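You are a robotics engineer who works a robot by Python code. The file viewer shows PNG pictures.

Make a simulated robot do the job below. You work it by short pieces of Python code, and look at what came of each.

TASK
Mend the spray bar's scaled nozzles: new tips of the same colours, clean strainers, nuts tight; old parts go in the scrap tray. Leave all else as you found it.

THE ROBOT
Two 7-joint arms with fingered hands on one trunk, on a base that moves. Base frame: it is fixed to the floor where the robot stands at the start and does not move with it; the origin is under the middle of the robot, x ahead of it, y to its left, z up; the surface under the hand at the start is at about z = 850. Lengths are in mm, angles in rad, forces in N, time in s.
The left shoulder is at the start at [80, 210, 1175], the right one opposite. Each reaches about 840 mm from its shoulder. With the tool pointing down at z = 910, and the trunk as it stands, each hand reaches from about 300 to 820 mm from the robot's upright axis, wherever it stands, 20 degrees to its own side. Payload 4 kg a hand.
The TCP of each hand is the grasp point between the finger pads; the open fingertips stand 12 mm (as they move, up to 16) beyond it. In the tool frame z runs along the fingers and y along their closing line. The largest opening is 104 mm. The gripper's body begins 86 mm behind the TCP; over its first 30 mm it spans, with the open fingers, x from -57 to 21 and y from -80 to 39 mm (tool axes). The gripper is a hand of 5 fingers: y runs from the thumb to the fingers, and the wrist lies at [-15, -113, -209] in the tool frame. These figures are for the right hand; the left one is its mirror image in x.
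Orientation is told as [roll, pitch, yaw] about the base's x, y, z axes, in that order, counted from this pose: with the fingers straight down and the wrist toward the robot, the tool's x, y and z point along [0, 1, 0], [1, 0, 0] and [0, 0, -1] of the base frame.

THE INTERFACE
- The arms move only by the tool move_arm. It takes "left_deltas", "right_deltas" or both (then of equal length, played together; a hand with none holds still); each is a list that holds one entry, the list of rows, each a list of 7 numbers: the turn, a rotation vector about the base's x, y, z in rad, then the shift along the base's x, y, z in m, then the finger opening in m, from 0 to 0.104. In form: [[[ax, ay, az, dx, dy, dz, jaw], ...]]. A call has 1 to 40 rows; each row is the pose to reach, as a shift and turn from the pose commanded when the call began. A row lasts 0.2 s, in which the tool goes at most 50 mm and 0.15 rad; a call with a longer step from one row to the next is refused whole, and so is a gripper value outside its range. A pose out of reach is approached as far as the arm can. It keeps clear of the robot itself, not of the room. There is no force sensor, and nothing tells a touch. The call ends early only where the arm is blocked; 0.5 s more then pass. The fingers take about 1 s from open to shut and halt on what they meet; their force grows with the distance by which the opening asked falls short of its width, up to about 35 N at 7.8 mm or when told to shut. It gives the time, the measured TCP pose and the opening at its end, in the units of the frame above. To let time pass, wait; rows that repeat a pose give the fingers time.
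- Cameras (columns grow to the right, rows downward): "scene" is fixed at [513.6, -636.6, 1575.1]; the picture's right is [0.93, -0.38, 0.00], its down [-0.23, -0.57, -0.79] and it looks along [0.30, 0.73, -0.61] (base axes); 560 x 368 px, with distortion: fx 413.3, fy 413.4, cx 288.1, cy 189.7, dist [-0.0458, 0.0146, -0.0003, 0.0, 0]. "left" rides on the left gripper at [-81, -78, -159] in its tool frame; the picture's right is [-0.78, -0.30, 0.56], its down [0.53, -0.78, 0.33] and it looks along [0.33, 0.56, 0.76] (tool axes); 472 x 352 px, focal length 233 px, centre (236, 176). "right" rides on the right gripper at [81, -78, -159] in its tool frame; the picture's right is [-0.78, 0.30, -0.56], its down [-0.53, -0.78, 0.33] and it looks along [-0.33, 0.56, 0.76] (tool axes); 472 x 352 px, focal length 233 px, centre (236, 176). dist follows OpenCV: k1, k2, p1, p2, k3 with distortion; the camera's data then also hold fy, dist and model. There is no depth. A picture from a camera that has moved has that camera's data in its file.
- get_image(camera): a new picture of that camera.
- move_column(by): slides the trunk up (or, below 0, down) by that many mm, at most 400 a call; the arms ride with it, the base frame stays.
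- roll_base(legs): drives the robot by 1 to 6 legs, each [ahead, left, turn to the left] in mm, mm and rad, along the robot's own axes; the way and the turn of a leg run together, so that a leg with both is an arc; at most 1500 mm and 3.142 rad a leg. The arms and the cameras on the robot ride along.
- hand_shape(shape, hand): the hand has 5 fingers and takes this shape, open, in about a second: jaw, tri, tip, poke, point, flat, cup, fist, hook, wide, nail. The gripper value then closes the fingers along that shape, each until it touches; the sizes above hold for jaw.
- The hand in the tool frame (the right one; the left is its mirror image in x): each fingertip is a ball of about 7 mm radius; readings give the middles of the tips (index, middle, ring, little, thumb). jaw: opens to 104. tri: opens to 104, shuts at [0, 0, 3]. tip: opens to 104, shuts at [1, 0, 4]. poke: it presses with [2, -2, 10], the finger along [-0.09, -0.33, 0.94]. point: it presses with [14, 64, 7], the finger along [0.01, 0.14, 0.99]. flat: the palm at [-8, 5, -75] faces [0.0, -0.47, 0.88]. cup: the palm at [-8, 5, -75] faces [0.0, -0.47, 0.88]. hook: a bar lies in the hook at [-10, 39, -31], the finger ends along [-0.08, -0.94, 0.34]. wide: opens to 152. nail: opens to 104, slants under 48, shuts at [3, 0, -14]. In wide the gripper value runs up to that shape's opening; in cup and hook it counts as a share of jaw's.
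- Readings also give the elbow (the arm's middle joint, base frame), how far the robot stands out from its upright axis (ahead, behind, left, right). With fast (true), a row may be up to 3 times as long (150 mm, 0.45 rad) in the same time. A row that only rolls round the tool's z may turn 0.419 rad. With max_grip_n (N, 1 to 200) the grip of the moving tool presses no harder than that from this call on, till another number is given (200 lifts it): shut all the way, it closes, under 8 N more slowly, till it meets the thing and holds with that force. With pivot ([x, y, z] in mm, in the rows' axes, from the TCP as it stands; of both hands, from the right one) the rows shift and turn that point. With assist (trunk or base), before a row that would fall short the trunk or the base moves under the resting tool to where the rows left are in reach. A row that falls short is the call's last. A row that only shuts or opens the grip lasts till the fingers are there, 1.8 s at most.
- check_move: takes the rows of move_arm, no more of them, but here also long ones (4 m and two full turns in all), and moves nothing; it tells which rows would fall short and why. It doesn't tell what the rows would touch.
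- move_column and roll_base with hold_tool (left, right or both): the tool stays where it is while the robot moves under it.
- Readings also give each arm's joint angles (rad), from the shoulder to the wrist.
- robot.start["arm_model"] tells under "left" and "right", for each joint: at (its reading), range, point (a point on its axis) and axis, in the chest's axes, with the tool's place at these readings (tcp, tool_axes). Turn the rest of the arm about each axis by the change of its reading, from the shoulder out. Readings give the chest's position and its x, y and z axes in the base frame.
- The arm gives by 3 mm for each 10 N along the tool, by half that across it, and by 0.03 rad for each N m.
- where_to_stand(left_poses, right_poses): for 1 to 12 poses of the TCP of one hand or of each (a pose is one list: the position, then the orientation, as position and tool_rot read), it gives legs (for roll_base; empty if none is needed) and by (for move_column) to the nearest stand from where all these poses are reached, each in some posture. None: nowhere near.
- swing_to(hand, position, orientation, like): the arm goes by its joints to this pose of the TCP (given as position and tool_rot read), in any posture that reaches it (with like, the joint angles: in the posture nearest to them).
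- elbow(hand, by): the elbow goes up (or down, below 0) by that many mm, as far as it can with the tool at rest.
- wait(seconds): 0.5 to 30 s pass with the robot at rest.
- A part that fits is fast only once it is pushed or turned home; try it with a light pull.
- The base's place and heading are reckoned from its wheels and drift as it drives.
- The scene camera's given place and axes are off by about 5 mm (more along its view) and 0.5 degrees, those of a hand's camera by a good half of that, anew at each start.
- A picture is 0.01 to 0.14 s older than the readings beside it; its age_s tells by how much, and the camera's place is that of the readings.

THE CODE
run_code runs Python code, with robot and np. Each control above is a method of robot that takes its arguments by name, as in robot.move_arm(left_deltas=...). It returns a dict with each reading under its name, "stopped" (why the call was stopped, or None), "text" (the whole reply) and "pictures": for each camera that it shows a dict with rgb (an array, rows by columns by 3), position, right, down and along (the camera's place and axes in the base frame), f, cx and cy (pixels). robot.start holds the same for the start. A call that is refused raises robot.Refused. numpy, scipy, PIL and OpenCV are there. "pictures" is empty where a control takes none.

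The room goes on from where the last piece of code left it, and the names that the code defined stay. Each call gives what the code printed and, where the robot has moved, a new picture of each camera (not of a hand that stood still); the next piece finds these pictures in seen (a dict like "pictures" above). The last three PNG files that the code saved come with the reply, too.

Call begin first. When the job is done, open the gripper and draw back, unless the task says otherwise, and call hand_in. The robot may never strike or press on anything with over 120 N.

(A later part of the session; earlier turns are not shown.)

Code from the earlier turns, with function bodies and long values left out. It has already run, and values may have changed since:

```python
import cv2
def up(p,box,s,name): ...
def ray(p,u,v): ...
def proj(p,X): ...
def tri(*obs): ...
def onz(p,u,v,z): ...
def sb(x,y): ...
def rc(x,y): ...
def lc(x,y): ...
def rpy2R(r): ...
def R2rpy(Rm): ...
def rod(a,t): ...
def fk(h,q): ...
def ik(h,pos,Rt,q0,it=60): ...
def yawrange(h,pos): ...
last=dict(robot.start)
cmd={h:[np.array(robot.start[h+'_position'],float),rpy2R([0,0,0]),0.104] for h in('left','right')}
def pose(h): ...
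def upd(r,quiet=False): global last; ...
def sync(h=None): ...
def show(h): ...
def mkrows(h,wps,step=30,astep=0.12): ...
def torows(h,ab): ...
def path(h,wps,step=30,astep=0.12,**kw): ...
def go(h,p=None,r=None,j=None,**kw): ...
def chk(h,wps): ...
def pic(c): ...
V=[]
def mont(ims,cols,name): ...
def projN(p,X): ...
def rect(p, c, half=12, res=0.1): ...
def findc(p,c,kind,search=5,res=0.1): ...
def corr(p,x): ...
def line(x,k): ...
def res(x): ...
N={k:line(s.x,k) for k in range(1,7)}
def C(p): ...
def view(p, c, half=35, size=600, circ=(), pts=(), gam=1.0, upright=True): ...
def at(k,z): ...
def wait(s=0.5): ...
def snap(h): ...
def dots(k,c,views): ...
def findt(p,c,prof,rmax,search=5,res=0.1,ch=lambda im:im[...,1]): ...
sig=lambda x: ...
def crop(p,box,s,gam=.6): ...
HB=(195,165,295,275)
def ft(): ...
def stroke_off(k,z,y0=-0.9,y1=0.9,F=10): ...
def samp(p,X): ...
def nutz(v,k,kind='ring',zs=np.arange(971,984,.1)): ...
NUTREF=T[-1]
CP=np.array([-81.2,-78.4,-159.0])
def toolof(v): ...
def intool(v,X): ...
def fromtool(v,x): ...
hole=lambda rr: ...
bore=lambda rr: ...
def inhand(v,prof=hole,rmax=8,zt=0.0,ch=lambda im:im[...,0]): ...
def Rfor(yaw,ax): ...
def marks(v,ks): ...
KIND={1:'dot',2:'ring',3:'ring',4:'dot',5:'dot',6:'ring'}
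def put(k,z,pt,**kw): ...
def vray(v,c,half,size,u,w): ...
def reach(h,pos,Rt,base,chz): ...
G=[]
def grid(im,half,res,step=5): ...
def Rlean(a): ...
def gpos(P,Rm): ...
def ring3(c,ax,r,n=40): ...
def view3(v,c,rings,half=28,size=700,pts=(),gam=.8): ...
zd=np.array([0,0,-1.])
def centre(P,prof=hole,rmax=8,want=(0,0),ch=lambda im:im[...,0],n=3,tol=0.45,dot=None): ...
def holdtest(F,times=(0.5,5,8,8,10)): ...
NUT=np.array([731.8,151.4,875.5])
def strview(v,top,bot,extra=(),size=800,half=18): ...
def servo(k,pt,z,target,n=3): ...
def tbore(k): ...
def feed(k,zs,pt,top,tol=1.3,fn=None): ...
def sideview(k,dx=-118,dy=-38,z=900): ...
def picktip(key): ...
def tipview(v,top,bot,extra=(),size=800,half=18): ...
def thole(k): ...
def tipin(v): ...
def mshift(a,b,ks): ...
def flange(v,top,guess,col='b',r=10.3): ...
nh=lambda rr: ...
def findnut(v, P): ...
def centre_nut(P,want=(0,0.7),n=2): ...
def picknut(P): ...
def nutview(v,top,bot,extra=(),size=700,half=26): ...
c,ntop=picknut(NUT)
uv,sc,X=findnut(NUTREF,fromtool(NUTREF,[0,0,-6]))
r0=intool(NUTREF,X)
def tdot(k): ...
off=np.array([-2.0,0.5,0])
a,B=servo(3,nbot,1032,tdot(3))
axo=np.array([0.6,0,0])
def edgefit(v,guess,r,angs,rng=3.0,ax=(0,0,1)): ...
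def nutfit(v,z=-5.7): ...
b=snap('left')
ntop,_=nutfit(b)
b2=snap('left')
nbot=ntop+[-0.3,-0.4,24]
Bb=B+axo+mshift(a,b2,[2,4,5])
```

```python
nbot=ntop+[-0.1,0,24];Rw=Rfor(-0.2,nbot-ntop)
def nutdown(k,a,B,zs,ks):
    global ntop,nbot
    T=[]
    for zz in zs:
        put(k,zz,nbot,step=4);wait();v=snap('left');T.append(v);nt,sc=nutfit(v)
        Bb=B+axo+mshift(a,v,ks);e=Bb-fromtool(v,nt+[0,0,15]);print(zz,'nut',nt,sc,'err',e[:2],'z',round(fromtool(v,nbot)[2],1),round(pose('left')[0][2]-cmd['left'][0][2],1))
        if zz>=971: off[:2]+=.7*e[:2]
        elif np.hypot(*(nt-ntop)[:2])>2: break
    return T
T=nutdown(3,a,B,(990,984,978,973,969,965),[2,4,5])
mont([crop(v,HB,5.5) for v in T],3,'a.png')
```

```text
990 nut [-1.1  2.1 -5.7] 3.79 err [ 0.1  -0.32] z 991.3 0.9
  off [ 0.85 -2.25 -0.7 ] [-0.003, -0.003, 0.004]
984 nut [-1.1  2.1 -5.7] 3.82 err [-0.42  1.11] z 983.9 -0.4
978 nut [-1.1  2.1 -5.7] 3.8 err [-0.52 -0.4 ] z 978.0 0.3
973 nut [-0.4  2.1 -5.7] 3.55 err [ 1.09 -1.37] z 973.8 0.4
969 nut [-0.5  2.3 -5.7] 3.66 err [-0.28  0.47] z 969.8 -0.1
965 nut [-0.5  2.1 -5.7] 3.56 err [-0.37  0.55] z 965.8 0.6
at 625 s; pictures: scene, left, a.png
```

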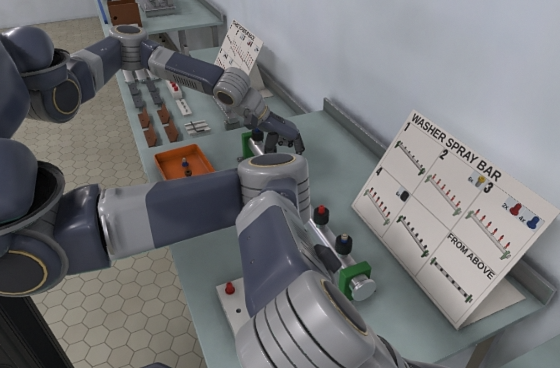

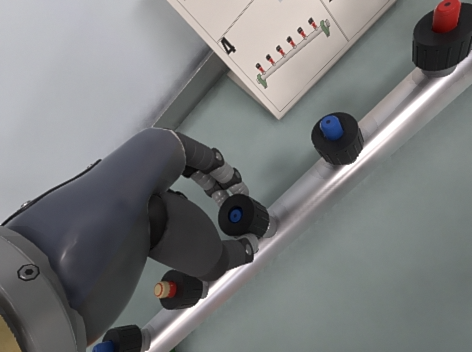

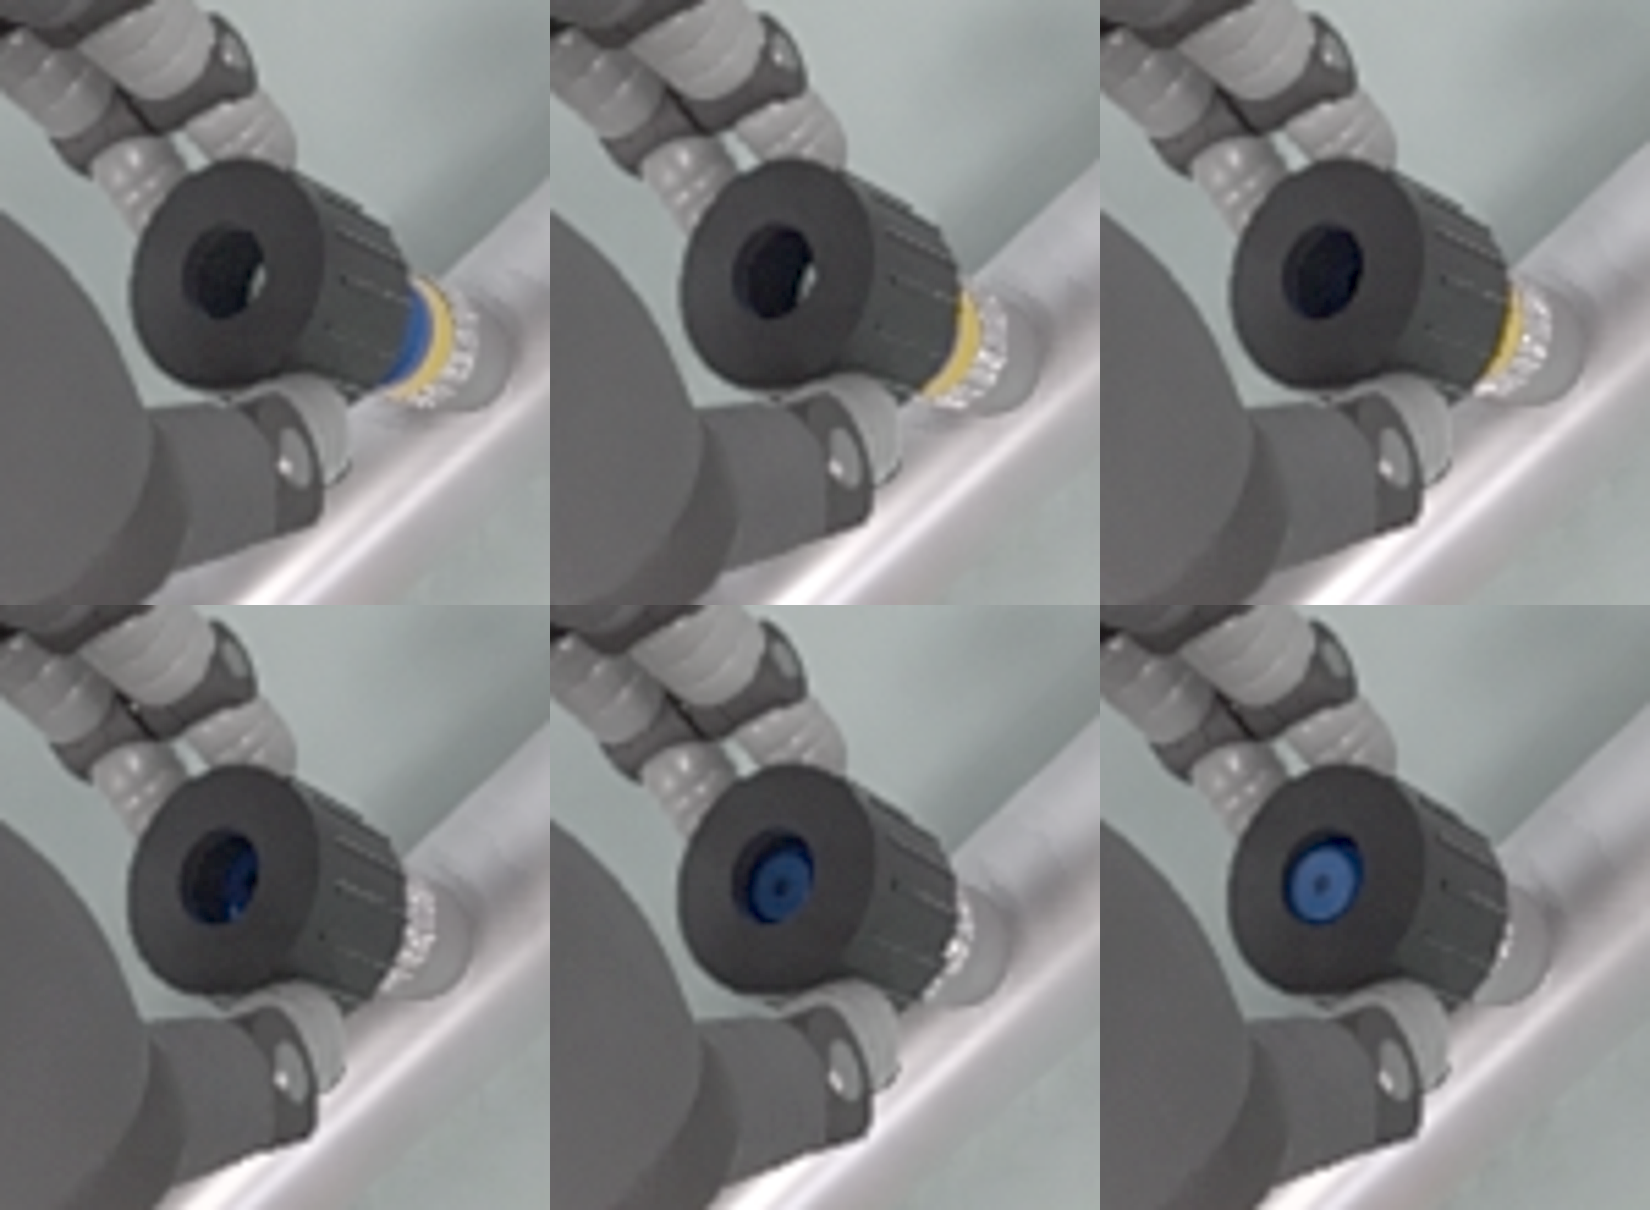

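```python
def nuth(v,k):
    # height of the nut's top, taking the tip's orifice as on the axis at z=990
    uv,sc,X=findc(C(v),at(k,990),'dot',search=5);xt=intool(v,X)
    nt,s2=edgefit(v,[xt[0],xt[1],xt[2]+12],17.3,np.linspace(1.55,4.6,50),rng=5)
    d=nt-CP;u=d[:2]/np.linalg.norm(d[:2]);s=((xt-CP)[:2]@u)/np.linalg.norm(d[:2]);P=CP+d*s
    return round(990-(P[2]-xt[2]),1),'lat',round(float(np.cross(u,(xt-P)[:2])),1),round(float(sc),2),s2
off[:2]+=[0.3,0.3];T=[]
for zz in(961,958,955.5,953.5):
    put(3,zz,nbot,step=2.5);wait();v=snap('left');T.append(v);print(zz,nuth(v,3),nutfit(v),round(pose('left')[0][2]-cmd['left'][0][2],1))
print([nuth(G[0],4),nuth(G[1],4),nuth(V[8],4),nuth(V[1],4)])
mont([crop(v,HB,5.5) for v in T],2,'a.png')
```

```text
961 (np.float64(988.4), 'lat', -0.0, 0.98, 2.79) (array([-0.5,  2.1, -5.7]), 3.52) 0.6
958 (np.float64(985.2), 'lat', -0.1, 0.99, 3.24) (array([-0.5,  2.1, -5.7]), 3.57) 1.4
955.5 (np.float64(984.9), 'lat', -0.1, 0.99, 3.76) (array([-0.2,  2.7, -5.7]), 3.98) -0.7
953.5 (np.float64(981.7), 'lat', 0.3, 0.98, 3.79) (array([-0.3,  2.1, -5.7]), 3.81) 1.1
[(np.float64(972.9), 'lat', -0.3, 0.99, 3.23), (np.float64(972.8), 'lat', 0.0, 0.99, 3.92), (np.float64(971.1), 'lat', -0.5, 0.99, 3.8), (np.float64(972.9), 'lat', 0.0, 0.99, 3.44)]
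at 630 s; pictures: scene, left, a.png
```

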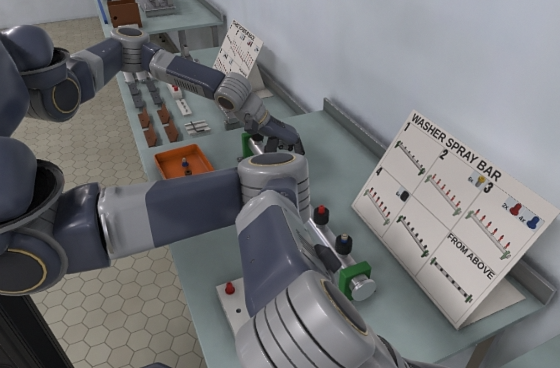

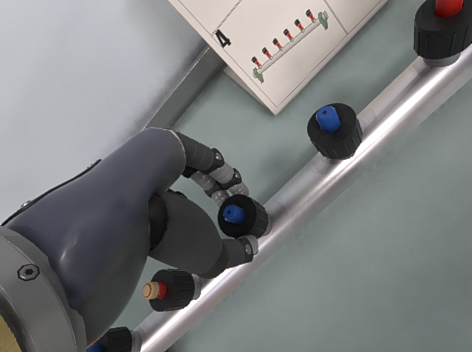

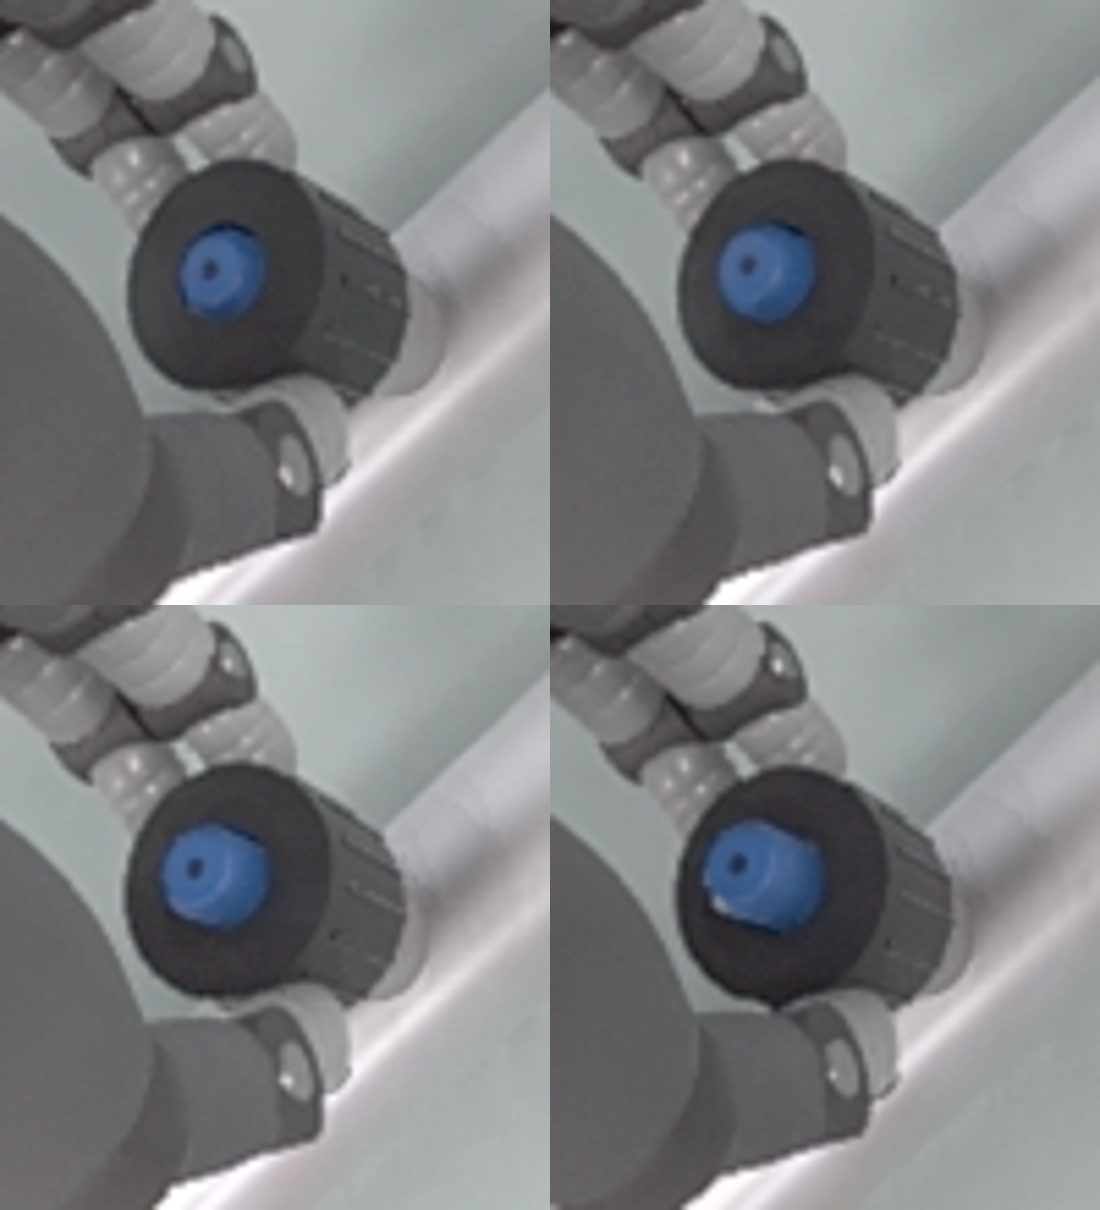

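```python
put(3,961,nbot,step=2.5);wait();v=snap('left');print(nuth(v,3),nutfit(v))
ims=[]
for w in (T[1],T[3],v):
    nt,_=nutfit(w);Bb=at(3,0)+[-0.5,-0.2,0]+np.r_[np.mean([m[2] for m in marks(w,[2,4]) if m[1]>.6],0),0];print(marks(w,[2,4]),fromtool(w,nt))
    ims.append(nutview(w,nt,nt+[0,0,24],[(Bb+[0,0,938],zd,11.3)],half=30,size=640))
mont(ims,3,'a.png')
```

```text
(np.float64(986.7), 'lat', -1.3, 0.98, 0.97) (array([-0.3,  2.5, -5.7]), 3.9)
[(2, 0.71, [-0.3, 0.4]), (4, 0.99, [-0.1, -0.5])] [847.41 188.25 982.47]
[(2, 0.72, [-0.3, -1.0]), (4, 0.99, [-0.2, -1.3])] [847.93 187.51 976.6 ]
[(2, 0.72, [0.5, 0.3]), (4, 1.0, [0.8, -0.7])] [849.15 188.69 985.2 ]
at 631 s; pictures: scene, left, a.png
```

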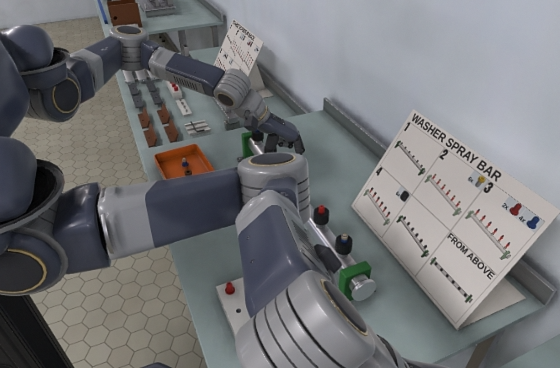

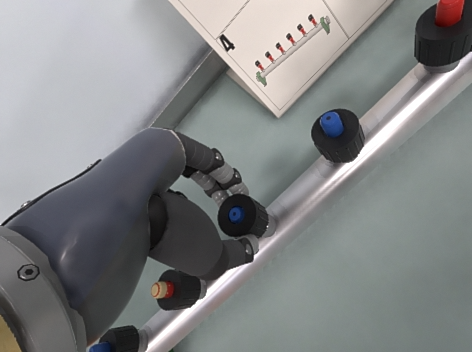

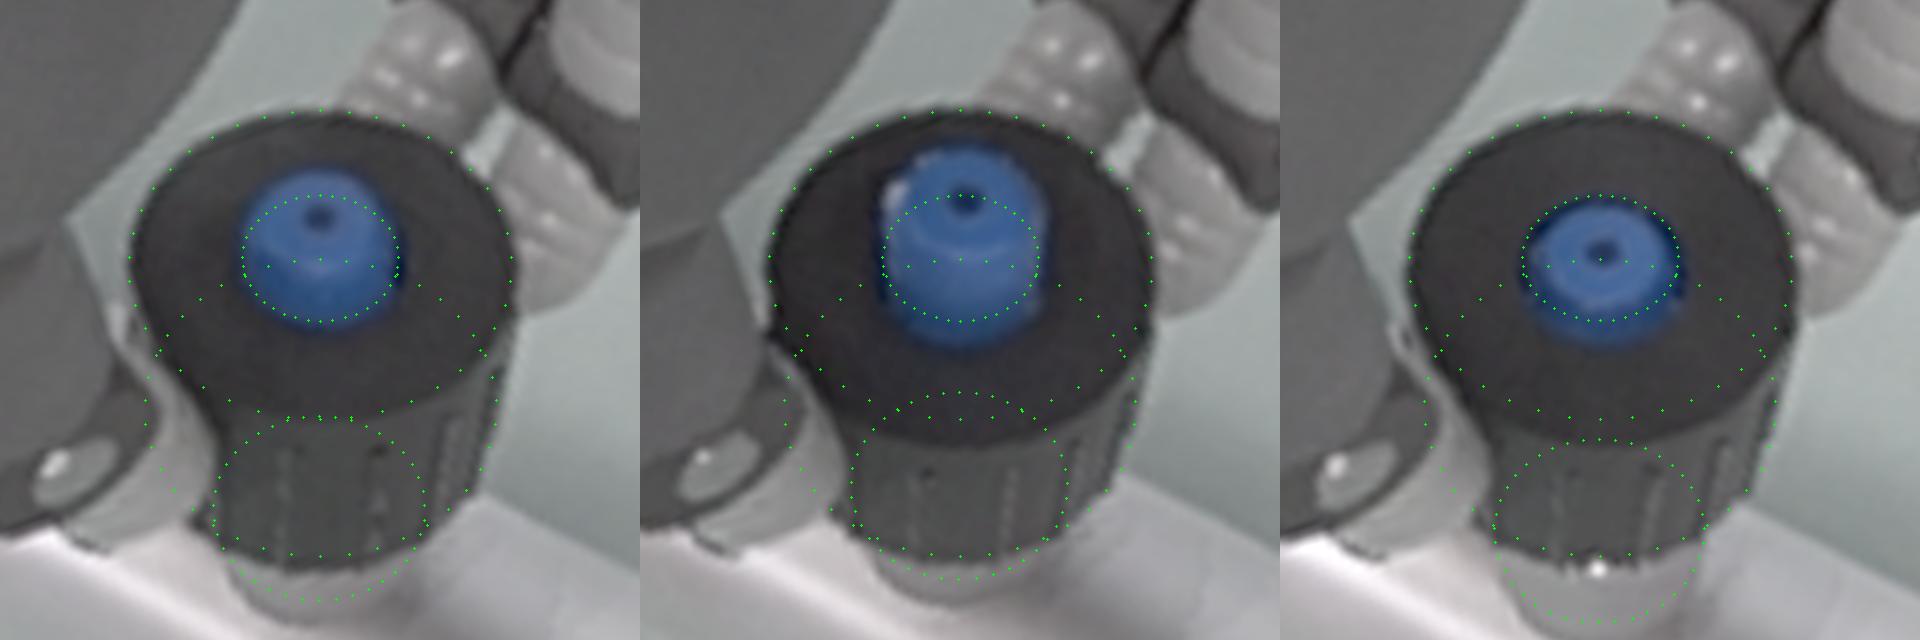

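```python
off[:2]+=[0.6,0.3]
put(3,959.5,nbot,step=2.5);go('left',j=38);go('left',j=52);wait(1);v=snap('left');print(nuth(v,3))
go('left',at(3,1015),[0,0,-1.2],step=12,astep=1) if False else None
go('left',cmd['left'][0]+[0,0,45],step=12);s3=sideview(3,dx=-125,dy=-55,z=885)
mont([crop(v,HB,6),view(s3,at(3,970),35,660,[(at(3,979),17.3),(at(3,953),17.3)],[N[3]],.6),view(s3,at(4,970),35,660,[(at(4,973),17.3),(at(4,947),17.3)],[N[4]],.6)],3,'a.png')
```

```text
(np.float64(980.0), 'lat', -0.3, 0.99, 4.31)
  off [ 1.92 -1.98 -0.4 ] [0.001, -0.006, 0.002]
at 642 s; pictures: scene, left, a.png
```

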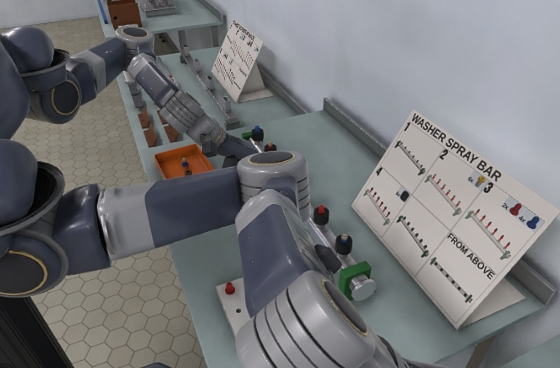

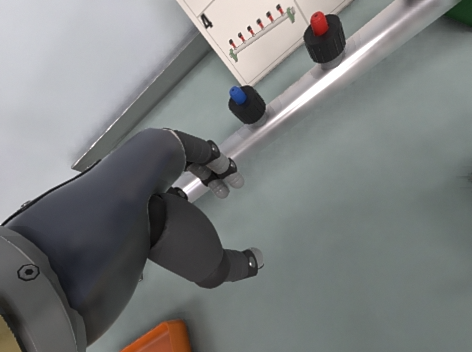

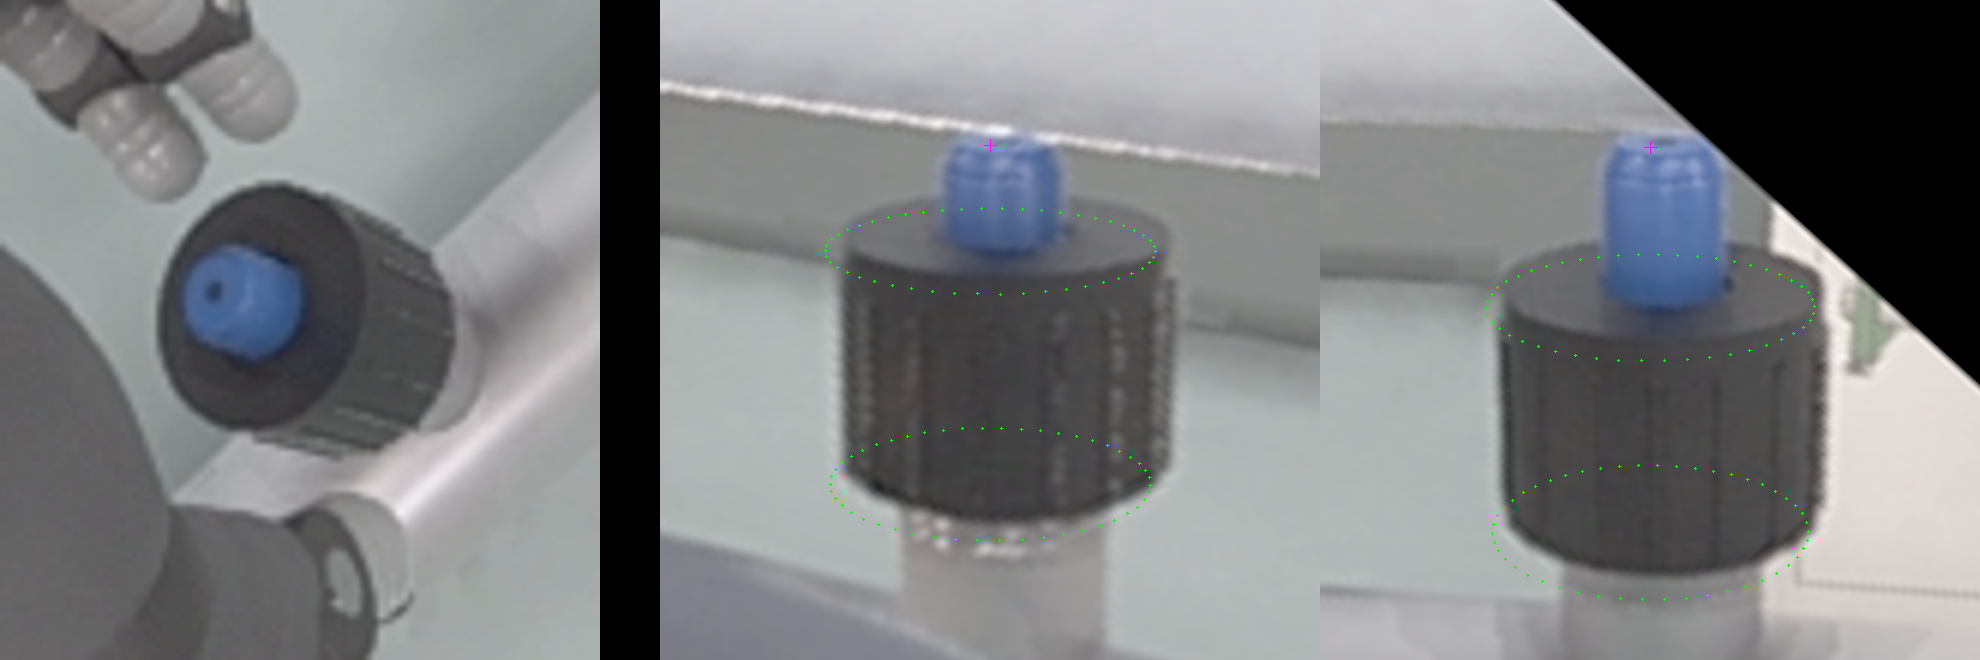

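```python
cmd['left'][0]=cmd['left'][0]+[1.0,-1.5,0.3]
go('left',[760,150,1030],[0,0,0.3]);go('left',at(3,1025),[0,0,0.9]);go('left',at(3,972),step=10);wait()
v=centre(N[3],dot='dot',want=(0,0.8),n=3,tol=.6);AX=cmd['left'][0].copy();print(AX,nuth(v,3))
def stroke_on(k,z,y0=0.9,y1=-0.9,F=7,press=1.2,first=False):
    A0=np.array([AX[0],AX[1],z]);A1=np.array([(AX[0]+N[k][0])/2,(AX[1]+N[k][1])/2,z])
    if not first: go('left',A0,[0,0,y0],j=52,astep=.14)
    for j in(43,38,34): go('left',j=j)
    go('left',j=0,max_grip_n=F)
    go('left',A0-[0,0,press])
    go('left',A1-[0,0,press+0.32*(y0-y1)],[0,0,y1],astep=.1);wait();v=snap('left')
    print('stroke',np.round(pose('left')[0]-cmd['left'][0],1),round(last['left_tool_rot'][2]-y1,3),last['left_opening'])
    go('left',A1-[0,0,0.32*(y0-y1)]);go('left',j=52);wait();w=snap('left');print('   height',nuth(w,k))
    return v,w
T=[];z=972
v,w=stroke_on(3,z,first=True);T+=[v,w];z-=.57
v,w=stroke_on(3,z);T+=[v,w];z-=.57
mont([crop(v,HB,5.5) for v in T],2,'a.png')
```

```text
centre [847.78 188.88 990.  ] 0.99 [ 0.19 -1.45] tool z 970.5
 centre [847.08 188.88 990.  ] 0.99 [-0.46 -0.63] tool z 970.5
 centre [846.68 188.48 990.  ] 0.99 [0.46 0.08] tool z 970.5
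[847.77 186.92 972.  ] (np.float64(979.5), 'lat', -0.1, 0.99, 4.21)
stroke [0.6 1.1 0.8] 0.003 29.0
   height (np.float64(979.5), 'lat', -0.0, 0.99, 4.92)
stroke [-1.7  0.6  0.8] 0.001 29.8
   height (np.float64(978.9), 'lat', -0.0, 0.99, 5.0)
at 675 s; pictures: scene, left, a.png
```

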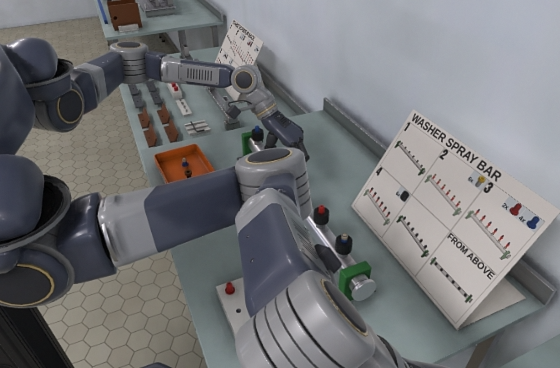

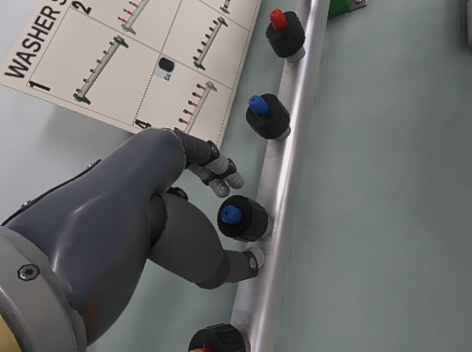

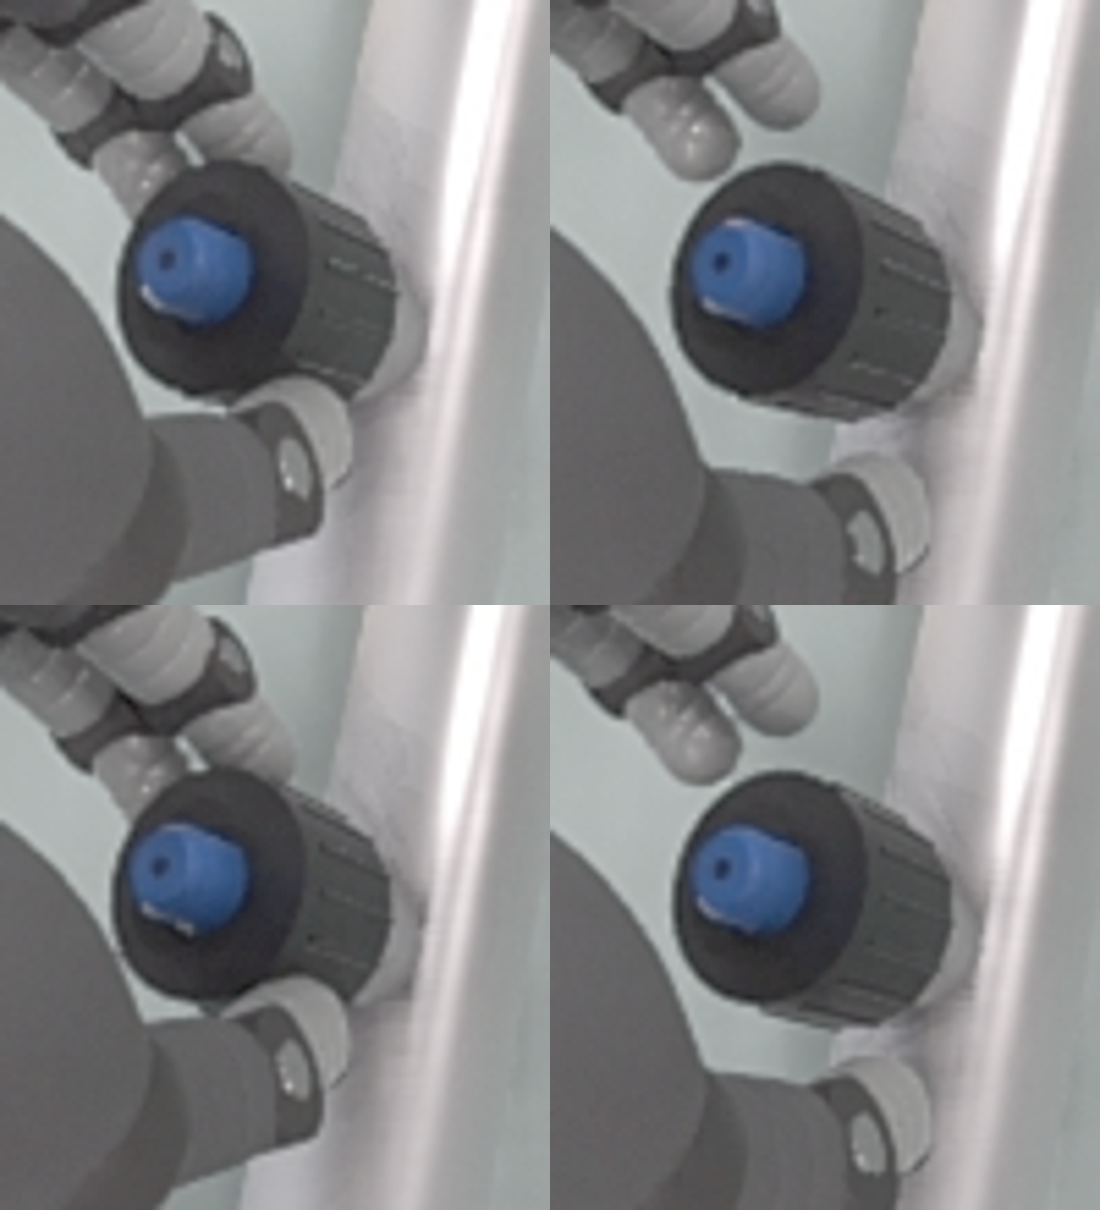

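```python
T=[]
for i in range(6):
    v,w=stroke_on(3,z,F=8);T.append(w);z-=.57
mont([crop(v,HB,5) for v in T],3,'a.png');show('left')
```

```text
stroke [-1.4 -0.7  0.4] 0.001 29.4
   height (np.float64(978.3), 'lat', -0.2, 0.98, 4.91)
  off [-1.67  2.05  0.49] [-0.004, -0.007, -0.001]
stroke [-1.7  2.1  0.5] -0.001 28.9
  off [-1.67  2.15 -0.51] [-0.004, -0.007, -0.001]
   height (np.float64(977.4), 'lat', -0.3, 0.99, 4.6)
stroke [-1.5  1.   0.2] 0.002 28.9
   height (np.float64(977.0), 'lat', -0.1, 0.99, 4.83)
  off [0.33 1.18 2.55] [-0.0, -0.005, -0.003]
stroke [-0.2  1.   0.5] 0.005 27.8
   height (np.float64(976.4), 'lat', -0.2, 0.99, 4.62)
stroke [-0.5  1.   0.8] 0.0 27.1
   height (np.float64(975.5), 'lat', -0.1, 0.99, 4.71)
stroke [1.2 0.9 0.8] 0.005 28.3
   height (np.float64(975.0), 'lat', 0.0, 0.98, 4.46)
left [847.5 189.8 966.4] rot [-0.002, -0.006, -0.898] open 51.4 q [0.89, 1.54, -1.75, 1.4, 1.9, -0.8, -0.55] t 764.7
at 765 s; pictures: scene, left, a.png
```

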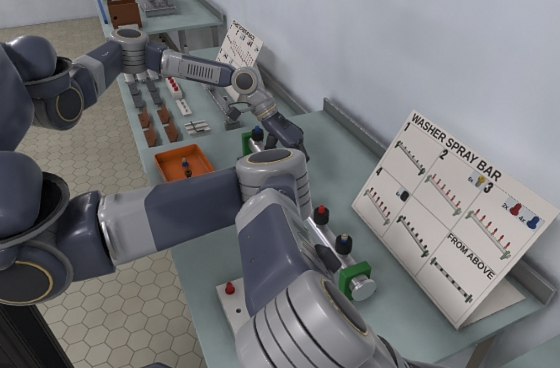

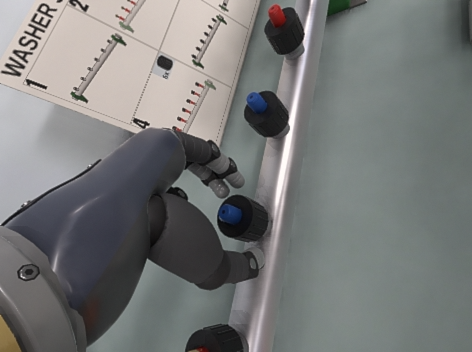

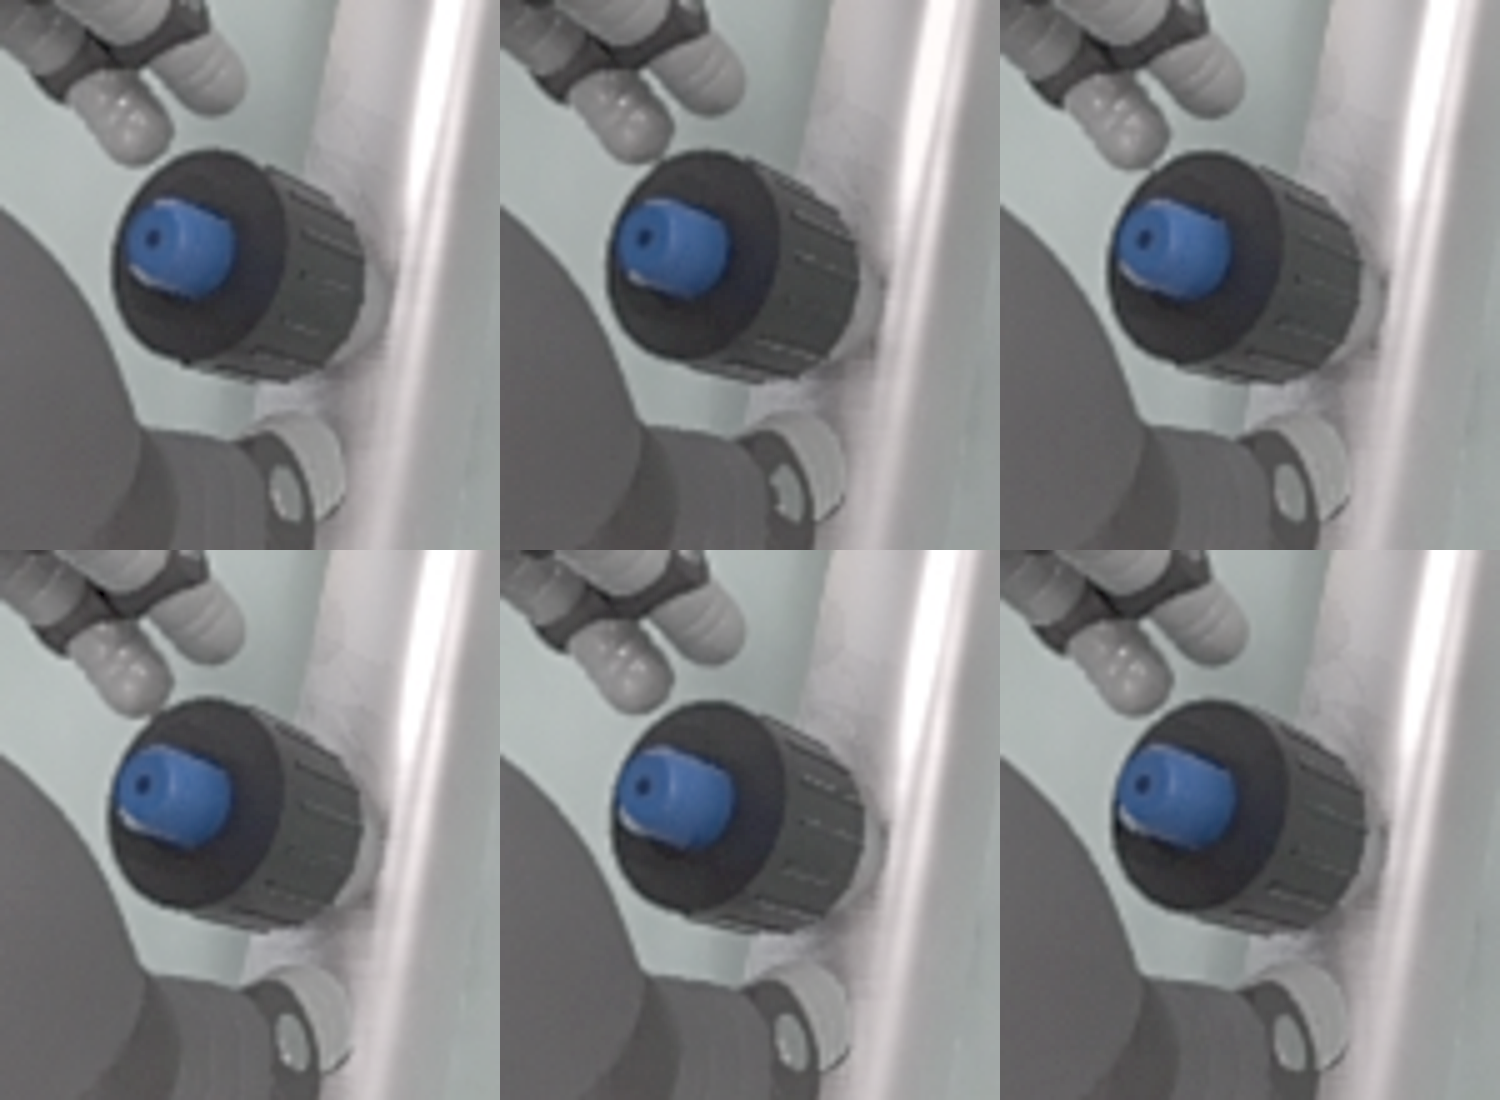

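```python
def strip(v,k,zc=960.5):
    # side of the nut unrolled; columns: angle in the BASE frame relative to the camera's bearing
    uv,sc,X=findc(C(v),at(k,990),'dot',search=7);p=C(v);d=p['position']-X;a0=np.arctan2(d[1],d[0])
    th=a0+np.linspace(-.6,1.0,321);zs=np.linspace(zc+7,zc-8,46)
    P=np.stack([X[0]+17.4*np.cos(th)[None,:]+0*zs[:,None],X[1]+17.4*np.sin(th)[None,:]+0*zs[:,None],zs[:,None]+0*th[None,:]],-1)
    g=samp(p,P.reshape(-1,3)).mean(1).reshape(46,321);g=g-cv2.GaussianBlur(g,(0,0),15)
    im=np.clip(128+g*14,0,255).astype(np.uint8);im=cv2.resize(im,(963,70));return np.dstack([im]*3)
for i in range(2):
    v,w=stroke_on(3,z,F=8);z-=.57
def tighten(k,z,F,y0=0.6,dy=0.1,n=10,lagstop=0.04):
    A=np.array([(AX[0]+N[k][0])/2,(AX[1]+N[k][1])/2,z])
    go('left',A,[0,0,y0],j=52,astep=.14)
    for j in(43,38,34): go('left',j=j)
    go('left',j=0,max_grip_n=F);wait();T=[snap('left')]
    for i in range(1,n+1):
        go('left',A-[0,0,.03*i],[0,0,y0-dy*i],astep=.1);wait();T.append(snap('left'));lag=last['left_tool_rot'][2]-(y0-dy*i)
        e=pose('left')[0]-cmd['left'][0]
        print(i,'lag',round(lag,3),np.round(e,1),ft())
        if lag>lagstop or np.hypot(*e[:2])>5:break
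    go('left',j=52);wait();T.append(snap('left'));print('height',nuth(T[-1],k))
    return T
T=tighten(3,z,14,y0=0.9,dy=.15,n=12)
mont([strip(v,3) for v in T],1,'a.png')
```

```text
stroke [ 0.6  1.8 -0.2] 0.005 29.1
   height (np.float64(974.7), 'lat', -0.2, 0.97, 4.49)
stroke [0.  1.  0.5] 0.001 26.3
   height (np.float64(973.9), 'lat', -0.2, 0.97, 4.37)
1 lag 0.008 [-1.5  1.  -0.4] [[-9.2, 20.2, 3.6], [9.3, 21.1, 3.9], [-0.8, -21.5, 2.4]]
2 lag 0.003 [-1.4  0.7 -0.3] [[-9.2, 20.2, 3.6], [9.3, 21.1, 3.9], [-0.8, -21.5, 2.4]]
3 lag 0.01 [-1.4  0.7 -0.3] [[-9.2, 20.2, 3.6], [7.2, 21.3, 4.4], [-0.2, -21.0, 2.5]]
4 lag 0.005 [-1.3  0.8 -0.2] [[-9.2, 20.2, 3.6], [7.2, 21.3, 4.4], [-0.2, -21.0, 2.5]]
5 lag 0.002 [-1.3  0.7 -0.1] [[-9.2, 20.2, 3.6], [7.2, 21.3, 4.4], [-1.2, -20.7, 2.8]]
6 lag 0.009 [-0.1 -0.  -0.4] [[-9.2, 20.2, 3.6], [7.2, 19.5, 4.2], [-1.1, -22.3, 2.8]]
7 lag 0.011 [-0.3 -0.4 -0.6] [[-9.3, 18.7, 3.6], [7.2, 19.5, 4.2], [-1.0, -21.1, 3.1]]
8 lag 0.013 [-0.4 -0.5 -0.7] [[-9.3, 18.7, 3.6], [7.2, 19.5, 4.2], [-1.0, -21.1, 3.1]]
9 lag 0.007 [-0.3 -1.4 -1.2] [[-9.3, 18.7, 3.6], [9.7, 19.8, 3.8], [-1.0, -21.1, 3.1]]
10 lag 0.009 [-0.7 -1.5 -1.2] [[-9.3, 18.7, 3.6], [9.3, 21.3, 4.0], [-1.4, -21.8, 3.0]]
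11 lag 0.013 [-0.8 -1.4 -1.2] [[-9.3, 18.7, 3.6], [9.3, 21.3, 4.0], [-3.8, -22.1, 3.7]]
12 lag 0.016 [-0.6 -1.1 -1. ] [[-9.2, 20.1, 4.1], [8.9, 19.6, 4.5], [-4.5, -20.8, 2.7]]
height (np.float64(973.5), 'lat', -0.0, 0.96, 4.12)
at 820 s; pictures: scene, a.png
```

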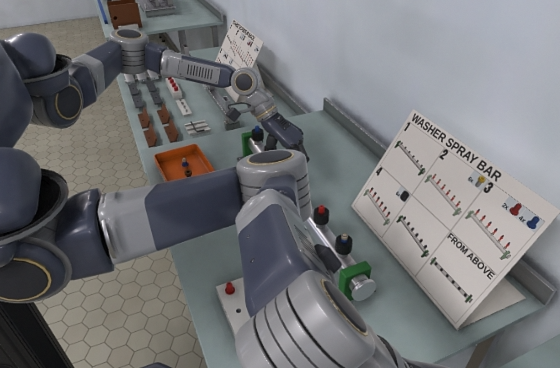

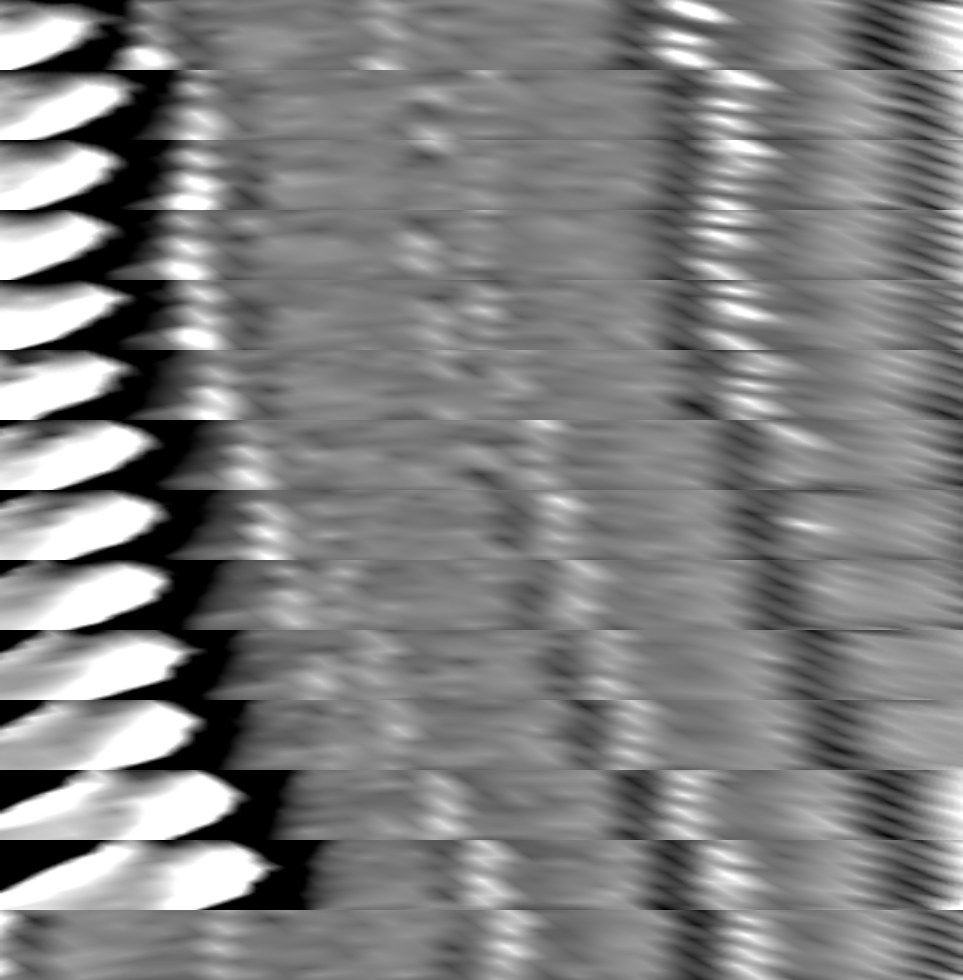

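```python
z-=.5
T=tighten(3,z,24,y0=0.3,dy=.1,n=9)
mont([strip(v,3) for v in T],1,'a.png')
```

```text
1 lag 0.007 [-0.7  0.5  0.2] [[-9.0, 18.5, 3.8], [8.7, 20.6, 4.0], [-1.9, -20.7, 3.0]]
2 lag 0.013 [-0.3  0.3  0.4] [[-9.0, 18.5, 3.8], [9.1, 18.6, 4.5], [-3.5, -20.8, 3.6]]
3 lag 0.018 [1.  1.3 0.3] [[-8.1, 20.2, 3.8], [9.1, 18.6, 4.5], [-3.5, -20.8, 3.6]]
4 lag 0.016 [-0.2 -0.3 -0.5] [[-8.1, 20.2, 3.8], [9.1, 18.6, 4.5], [-2.3, -20.9, 3.0]]
5 lag 0.016 [-0.3 -0.4 -0.4] [[-8.3, 19.8, 3.7], [9.1, 20.1, 3.7], [-2.3, -20.9, 3.0]]
6 lag 0.019 [-0.3 -0.4 -0.3] [[-8.9, 19.7, 3.6], [9.1, 20.1, 3.7], [-3.8, -21.4, 3.1]]
  off [-0.37 -0.45 -0.19] [-0.006, -0.003, 0.02]
7 lag 0.02 [-0.4 -0.4 -0.2] [[-8.9, 19.7, 3.6], [9.1, 20.1, 3.7], [-3.8, -21.4, 3.1]]
8 lag 0.019 [-0.3  0.1 -0.2] [[-9.4, 20.8, 3.4], [9.1, 20.1, 3.7], [-5.1, -21.3, 3.1]]
  off [-0.47 -0.35  0.67] [-0.004, -0.002, 0.024]
9 lag 0.019 [-0.8  2.3  1.4] [[-9.3, 20.5, 3.9], [9.3, 19.3, 4.6], [7.4, -18.7, 2.1]]
height (np.float64(973.7), 'lat', -0.2, 0.96, 3.99)
at 839 s; pictures: scene, left, a.png
```

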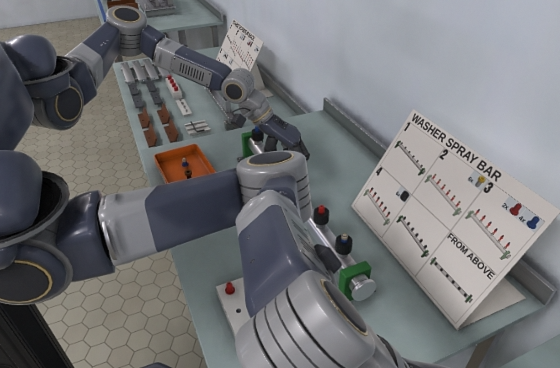

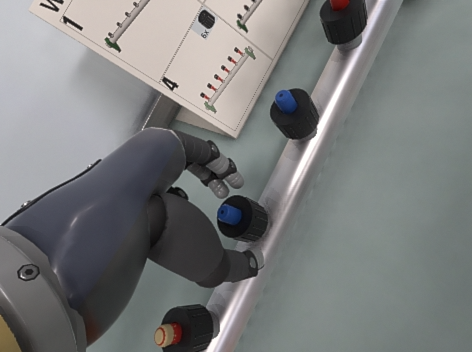

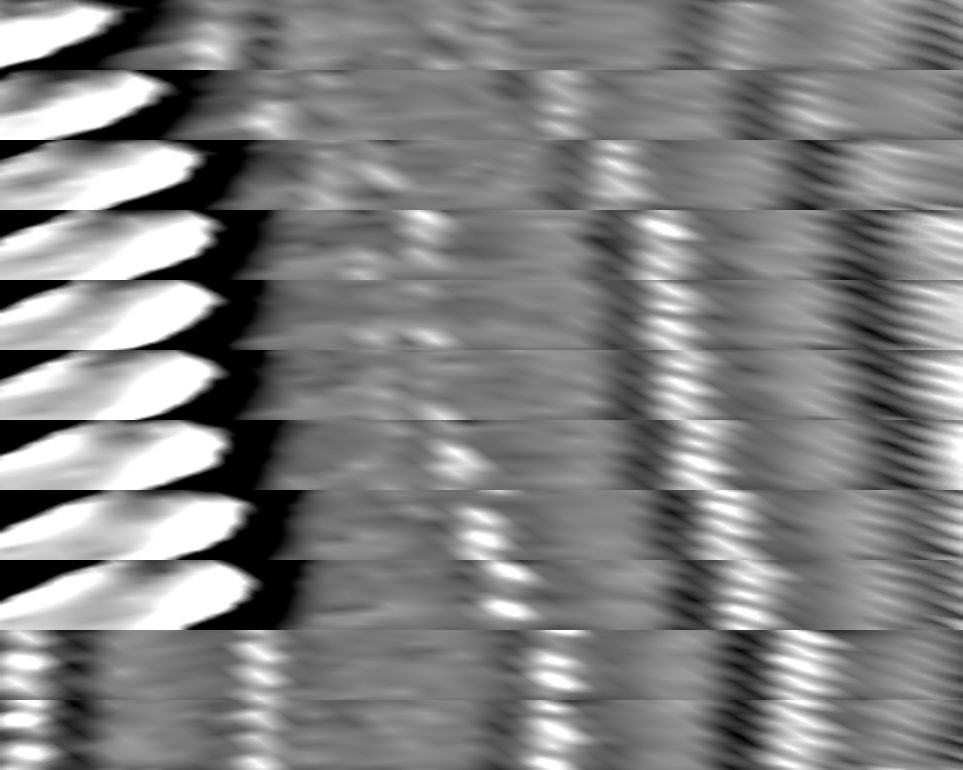

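```python
go('left',cmd['left'][0]+[0,0,60],step=15)
go('left',at(2,1025),[0,0,-0.6]);go('left',at(2,965.5),step=12);wait()
v=centre(at(2,989.1),dot='ring',want=(0,0.8),n=3,tol=.7);AX=cmd['left'][0].copy();print(AX-N[2]);show('left')
def strip(v,k,zc=960.5):
    kind=KIND[k];uv,sc,X=findc(C(v),at(k,990 if kind=='dot' else 989.1),kind,search=7);p=C(v);d=p['position']-X;a0=np.arctan2(d[1],d[0])
    th=a0+np.linspace(-.6,1.0,321);zs=np.linspace(zc+7,zc-8,46)
    P=np.stack([X[0]+17.4*np.cos(th)[None,:]+0*zs[:,None],X[1]+17.4*np.sin(th)[None,:]+0*zs[:,None],zs[:,None]+0*th[None,:]],-1)
    g=samp(p,P.reshape(-1,3)).mean(1).reshape(46,321);g=g-cv2.GaussianBlur(g,(0,0),15)
    im=np.clip(128+g*14,0,255).astype(np.uint8);im=cv2.resize(im,(963,70));return np.dstack([im]*3)
KIND[3]='dot'
def loosen(k,z,F,y0=-0.6,dy=0.1,n=12):
    A=np.array([(AX[0]+N[k][0])/2,(AX[1]+N[k][1])/2,z]);go('left',A)
    for j in(43,38,34): go('left',j=j)
    go('left',j=0,max_grip_n=F);wait();T=[snap('left')];print(0,round(y0-last['left_tool_rot'][2],3))
    for i in range(1,n+1):
        go('left',A+[0,0,.03*i],[0,0,y0+dy*i],astep=.1);wait();T.append(snap('left'));lag=(y0+dy*i)-last['left_tool_rot'][2]
        e=pose('left')[0]-cmd['left'][0]
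        print(i,'lag',round(lag,3),np.round(e,1),ft())
        if lag>.04 or np.hypot(*e[:2])>5:break
    go('left',j=52);wait();T.append(snap('left'))
    return T
T=loosen(2,965.5,24)
mont([strip(v,2) for v in T],1,'a.png')
```

```text
off [-1.67  2.65  0.27] [-0.006, 0.0, 0.003]
 centre [843.79 287.52 989.1 ] 0.83 [ 0.46 -0.77] tool z 964.9
 centre [844.19 287.92 989.1 ] 0.82 [-0.39 -0.2 ] tool z 965.2
[  0.37  -0.62 -24.5 ]
left [843.  289.7 965.5] rot [-0.005, -0.003, -0.597] open 51.5 q [1.09, 1.55, -1.78, 1.43, 1.82, -0.75, -0.39] t 844.8
0 -0.008
  off [-1.97 -1.41 -1.03] [-0.003, -0.001, 0.002]
1 lag -0.001 [-2.  -1.6 -1. ] [[-8.4, 19.1, 3.4], [9.3, 20.5, 3.3], [1.9, -20.9, 2.8]]
  off [-2.37 -1.21  0.54] [0.001, -0.002, -0.003]
2 lag 0.005 [-2.3 -1.   0.5] [[-9.1, 18.0, 3.9], [8.7, 21.8, 4.0], [3.8, -21.0, 3.3]]
  off [-1.67 -2.11  0.61] [-0.007, -0.005, -0.01]
3 lag 0.008 [-1.7 -1.9  0.6] [[-10.0, 17.3, 4.3], [8.7, 21.8, 4.0], [1.7, -21.1, 3.3]]
4 lag 0.007 [-1.3 -1.8  0.5] [[-9.8, 18.2, 4.4], [8.7, 21.8, 4.0], [-0.6, -21.2, 3.0]]
5 lag 0.004 [-1.2 -1.   0.1] [[-9.7, 19.2, 4.1], [8.7, 21.8, 4.0], [-2.6, -19.4, 2.8]]
6 lag -0.003 [-0.9 -1.3 -0.1] [[-8.7, 19.2, 4.5], [9.6, 20.2, 3.6], [-2.0, -19.8, 2.9]]
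7 lag 0.003 [-0.8 -1.7 -0.1] [[-8.6, 17.9, 3.9], [9.6, 20.2, 3.6], [-0.6, -20.4, 3.1]]
  off [ 0.23 -2.91 -0.54] [-0.006, -0.008, -0.001]
8 lag 0.001 [ 0.2 -2.9 -0.5] [[-8.6, 17.9, 3.9], [10.3, 21.5, 4.1], [0.0, -20.0, 3.0]]
  off [ 0.43 -3.11 -0.57] [-0.005, -0.006, -0.004]
9 lag 0.004 [ 0.4 -3.1 -0.6] [[-8.6, 17.9, 3.9], [10.3, 21.5, 4.1], [0.0, -20.0, 3.0]]
  off [ 0.73 -3.01 -0.5 ] [-0.003, -0.007, -0.004]
10 lag 0.002 [-1.1 -2.   1.4] [[-8.6, 17.9, 3.9], [10.3, 21.5, 4.1], [0.0, -20.0, 3.0]]
  off [-0.67 -2.11  1.37] [-0.001, -0.01, -0.005]
11 lag 0.005 [-0.7 -2.1  1.4] [[-8.6, 17.9, 3.9], [10.3, 21.5, 4.1], [0.0, -20.0, 3.0]]
  off [ 1.13 -2.91 -0.76] [-0.004, -0.01, 0.003]
12 lag -0.003 [ 1.1 -2.9 -0.8] [[-8.6, 17.9, 3.9], [10.3, 21.5, 4.1], [0.5, -20.3, 2.4]]
at 865 s; pictures: scene, left, a.png
```

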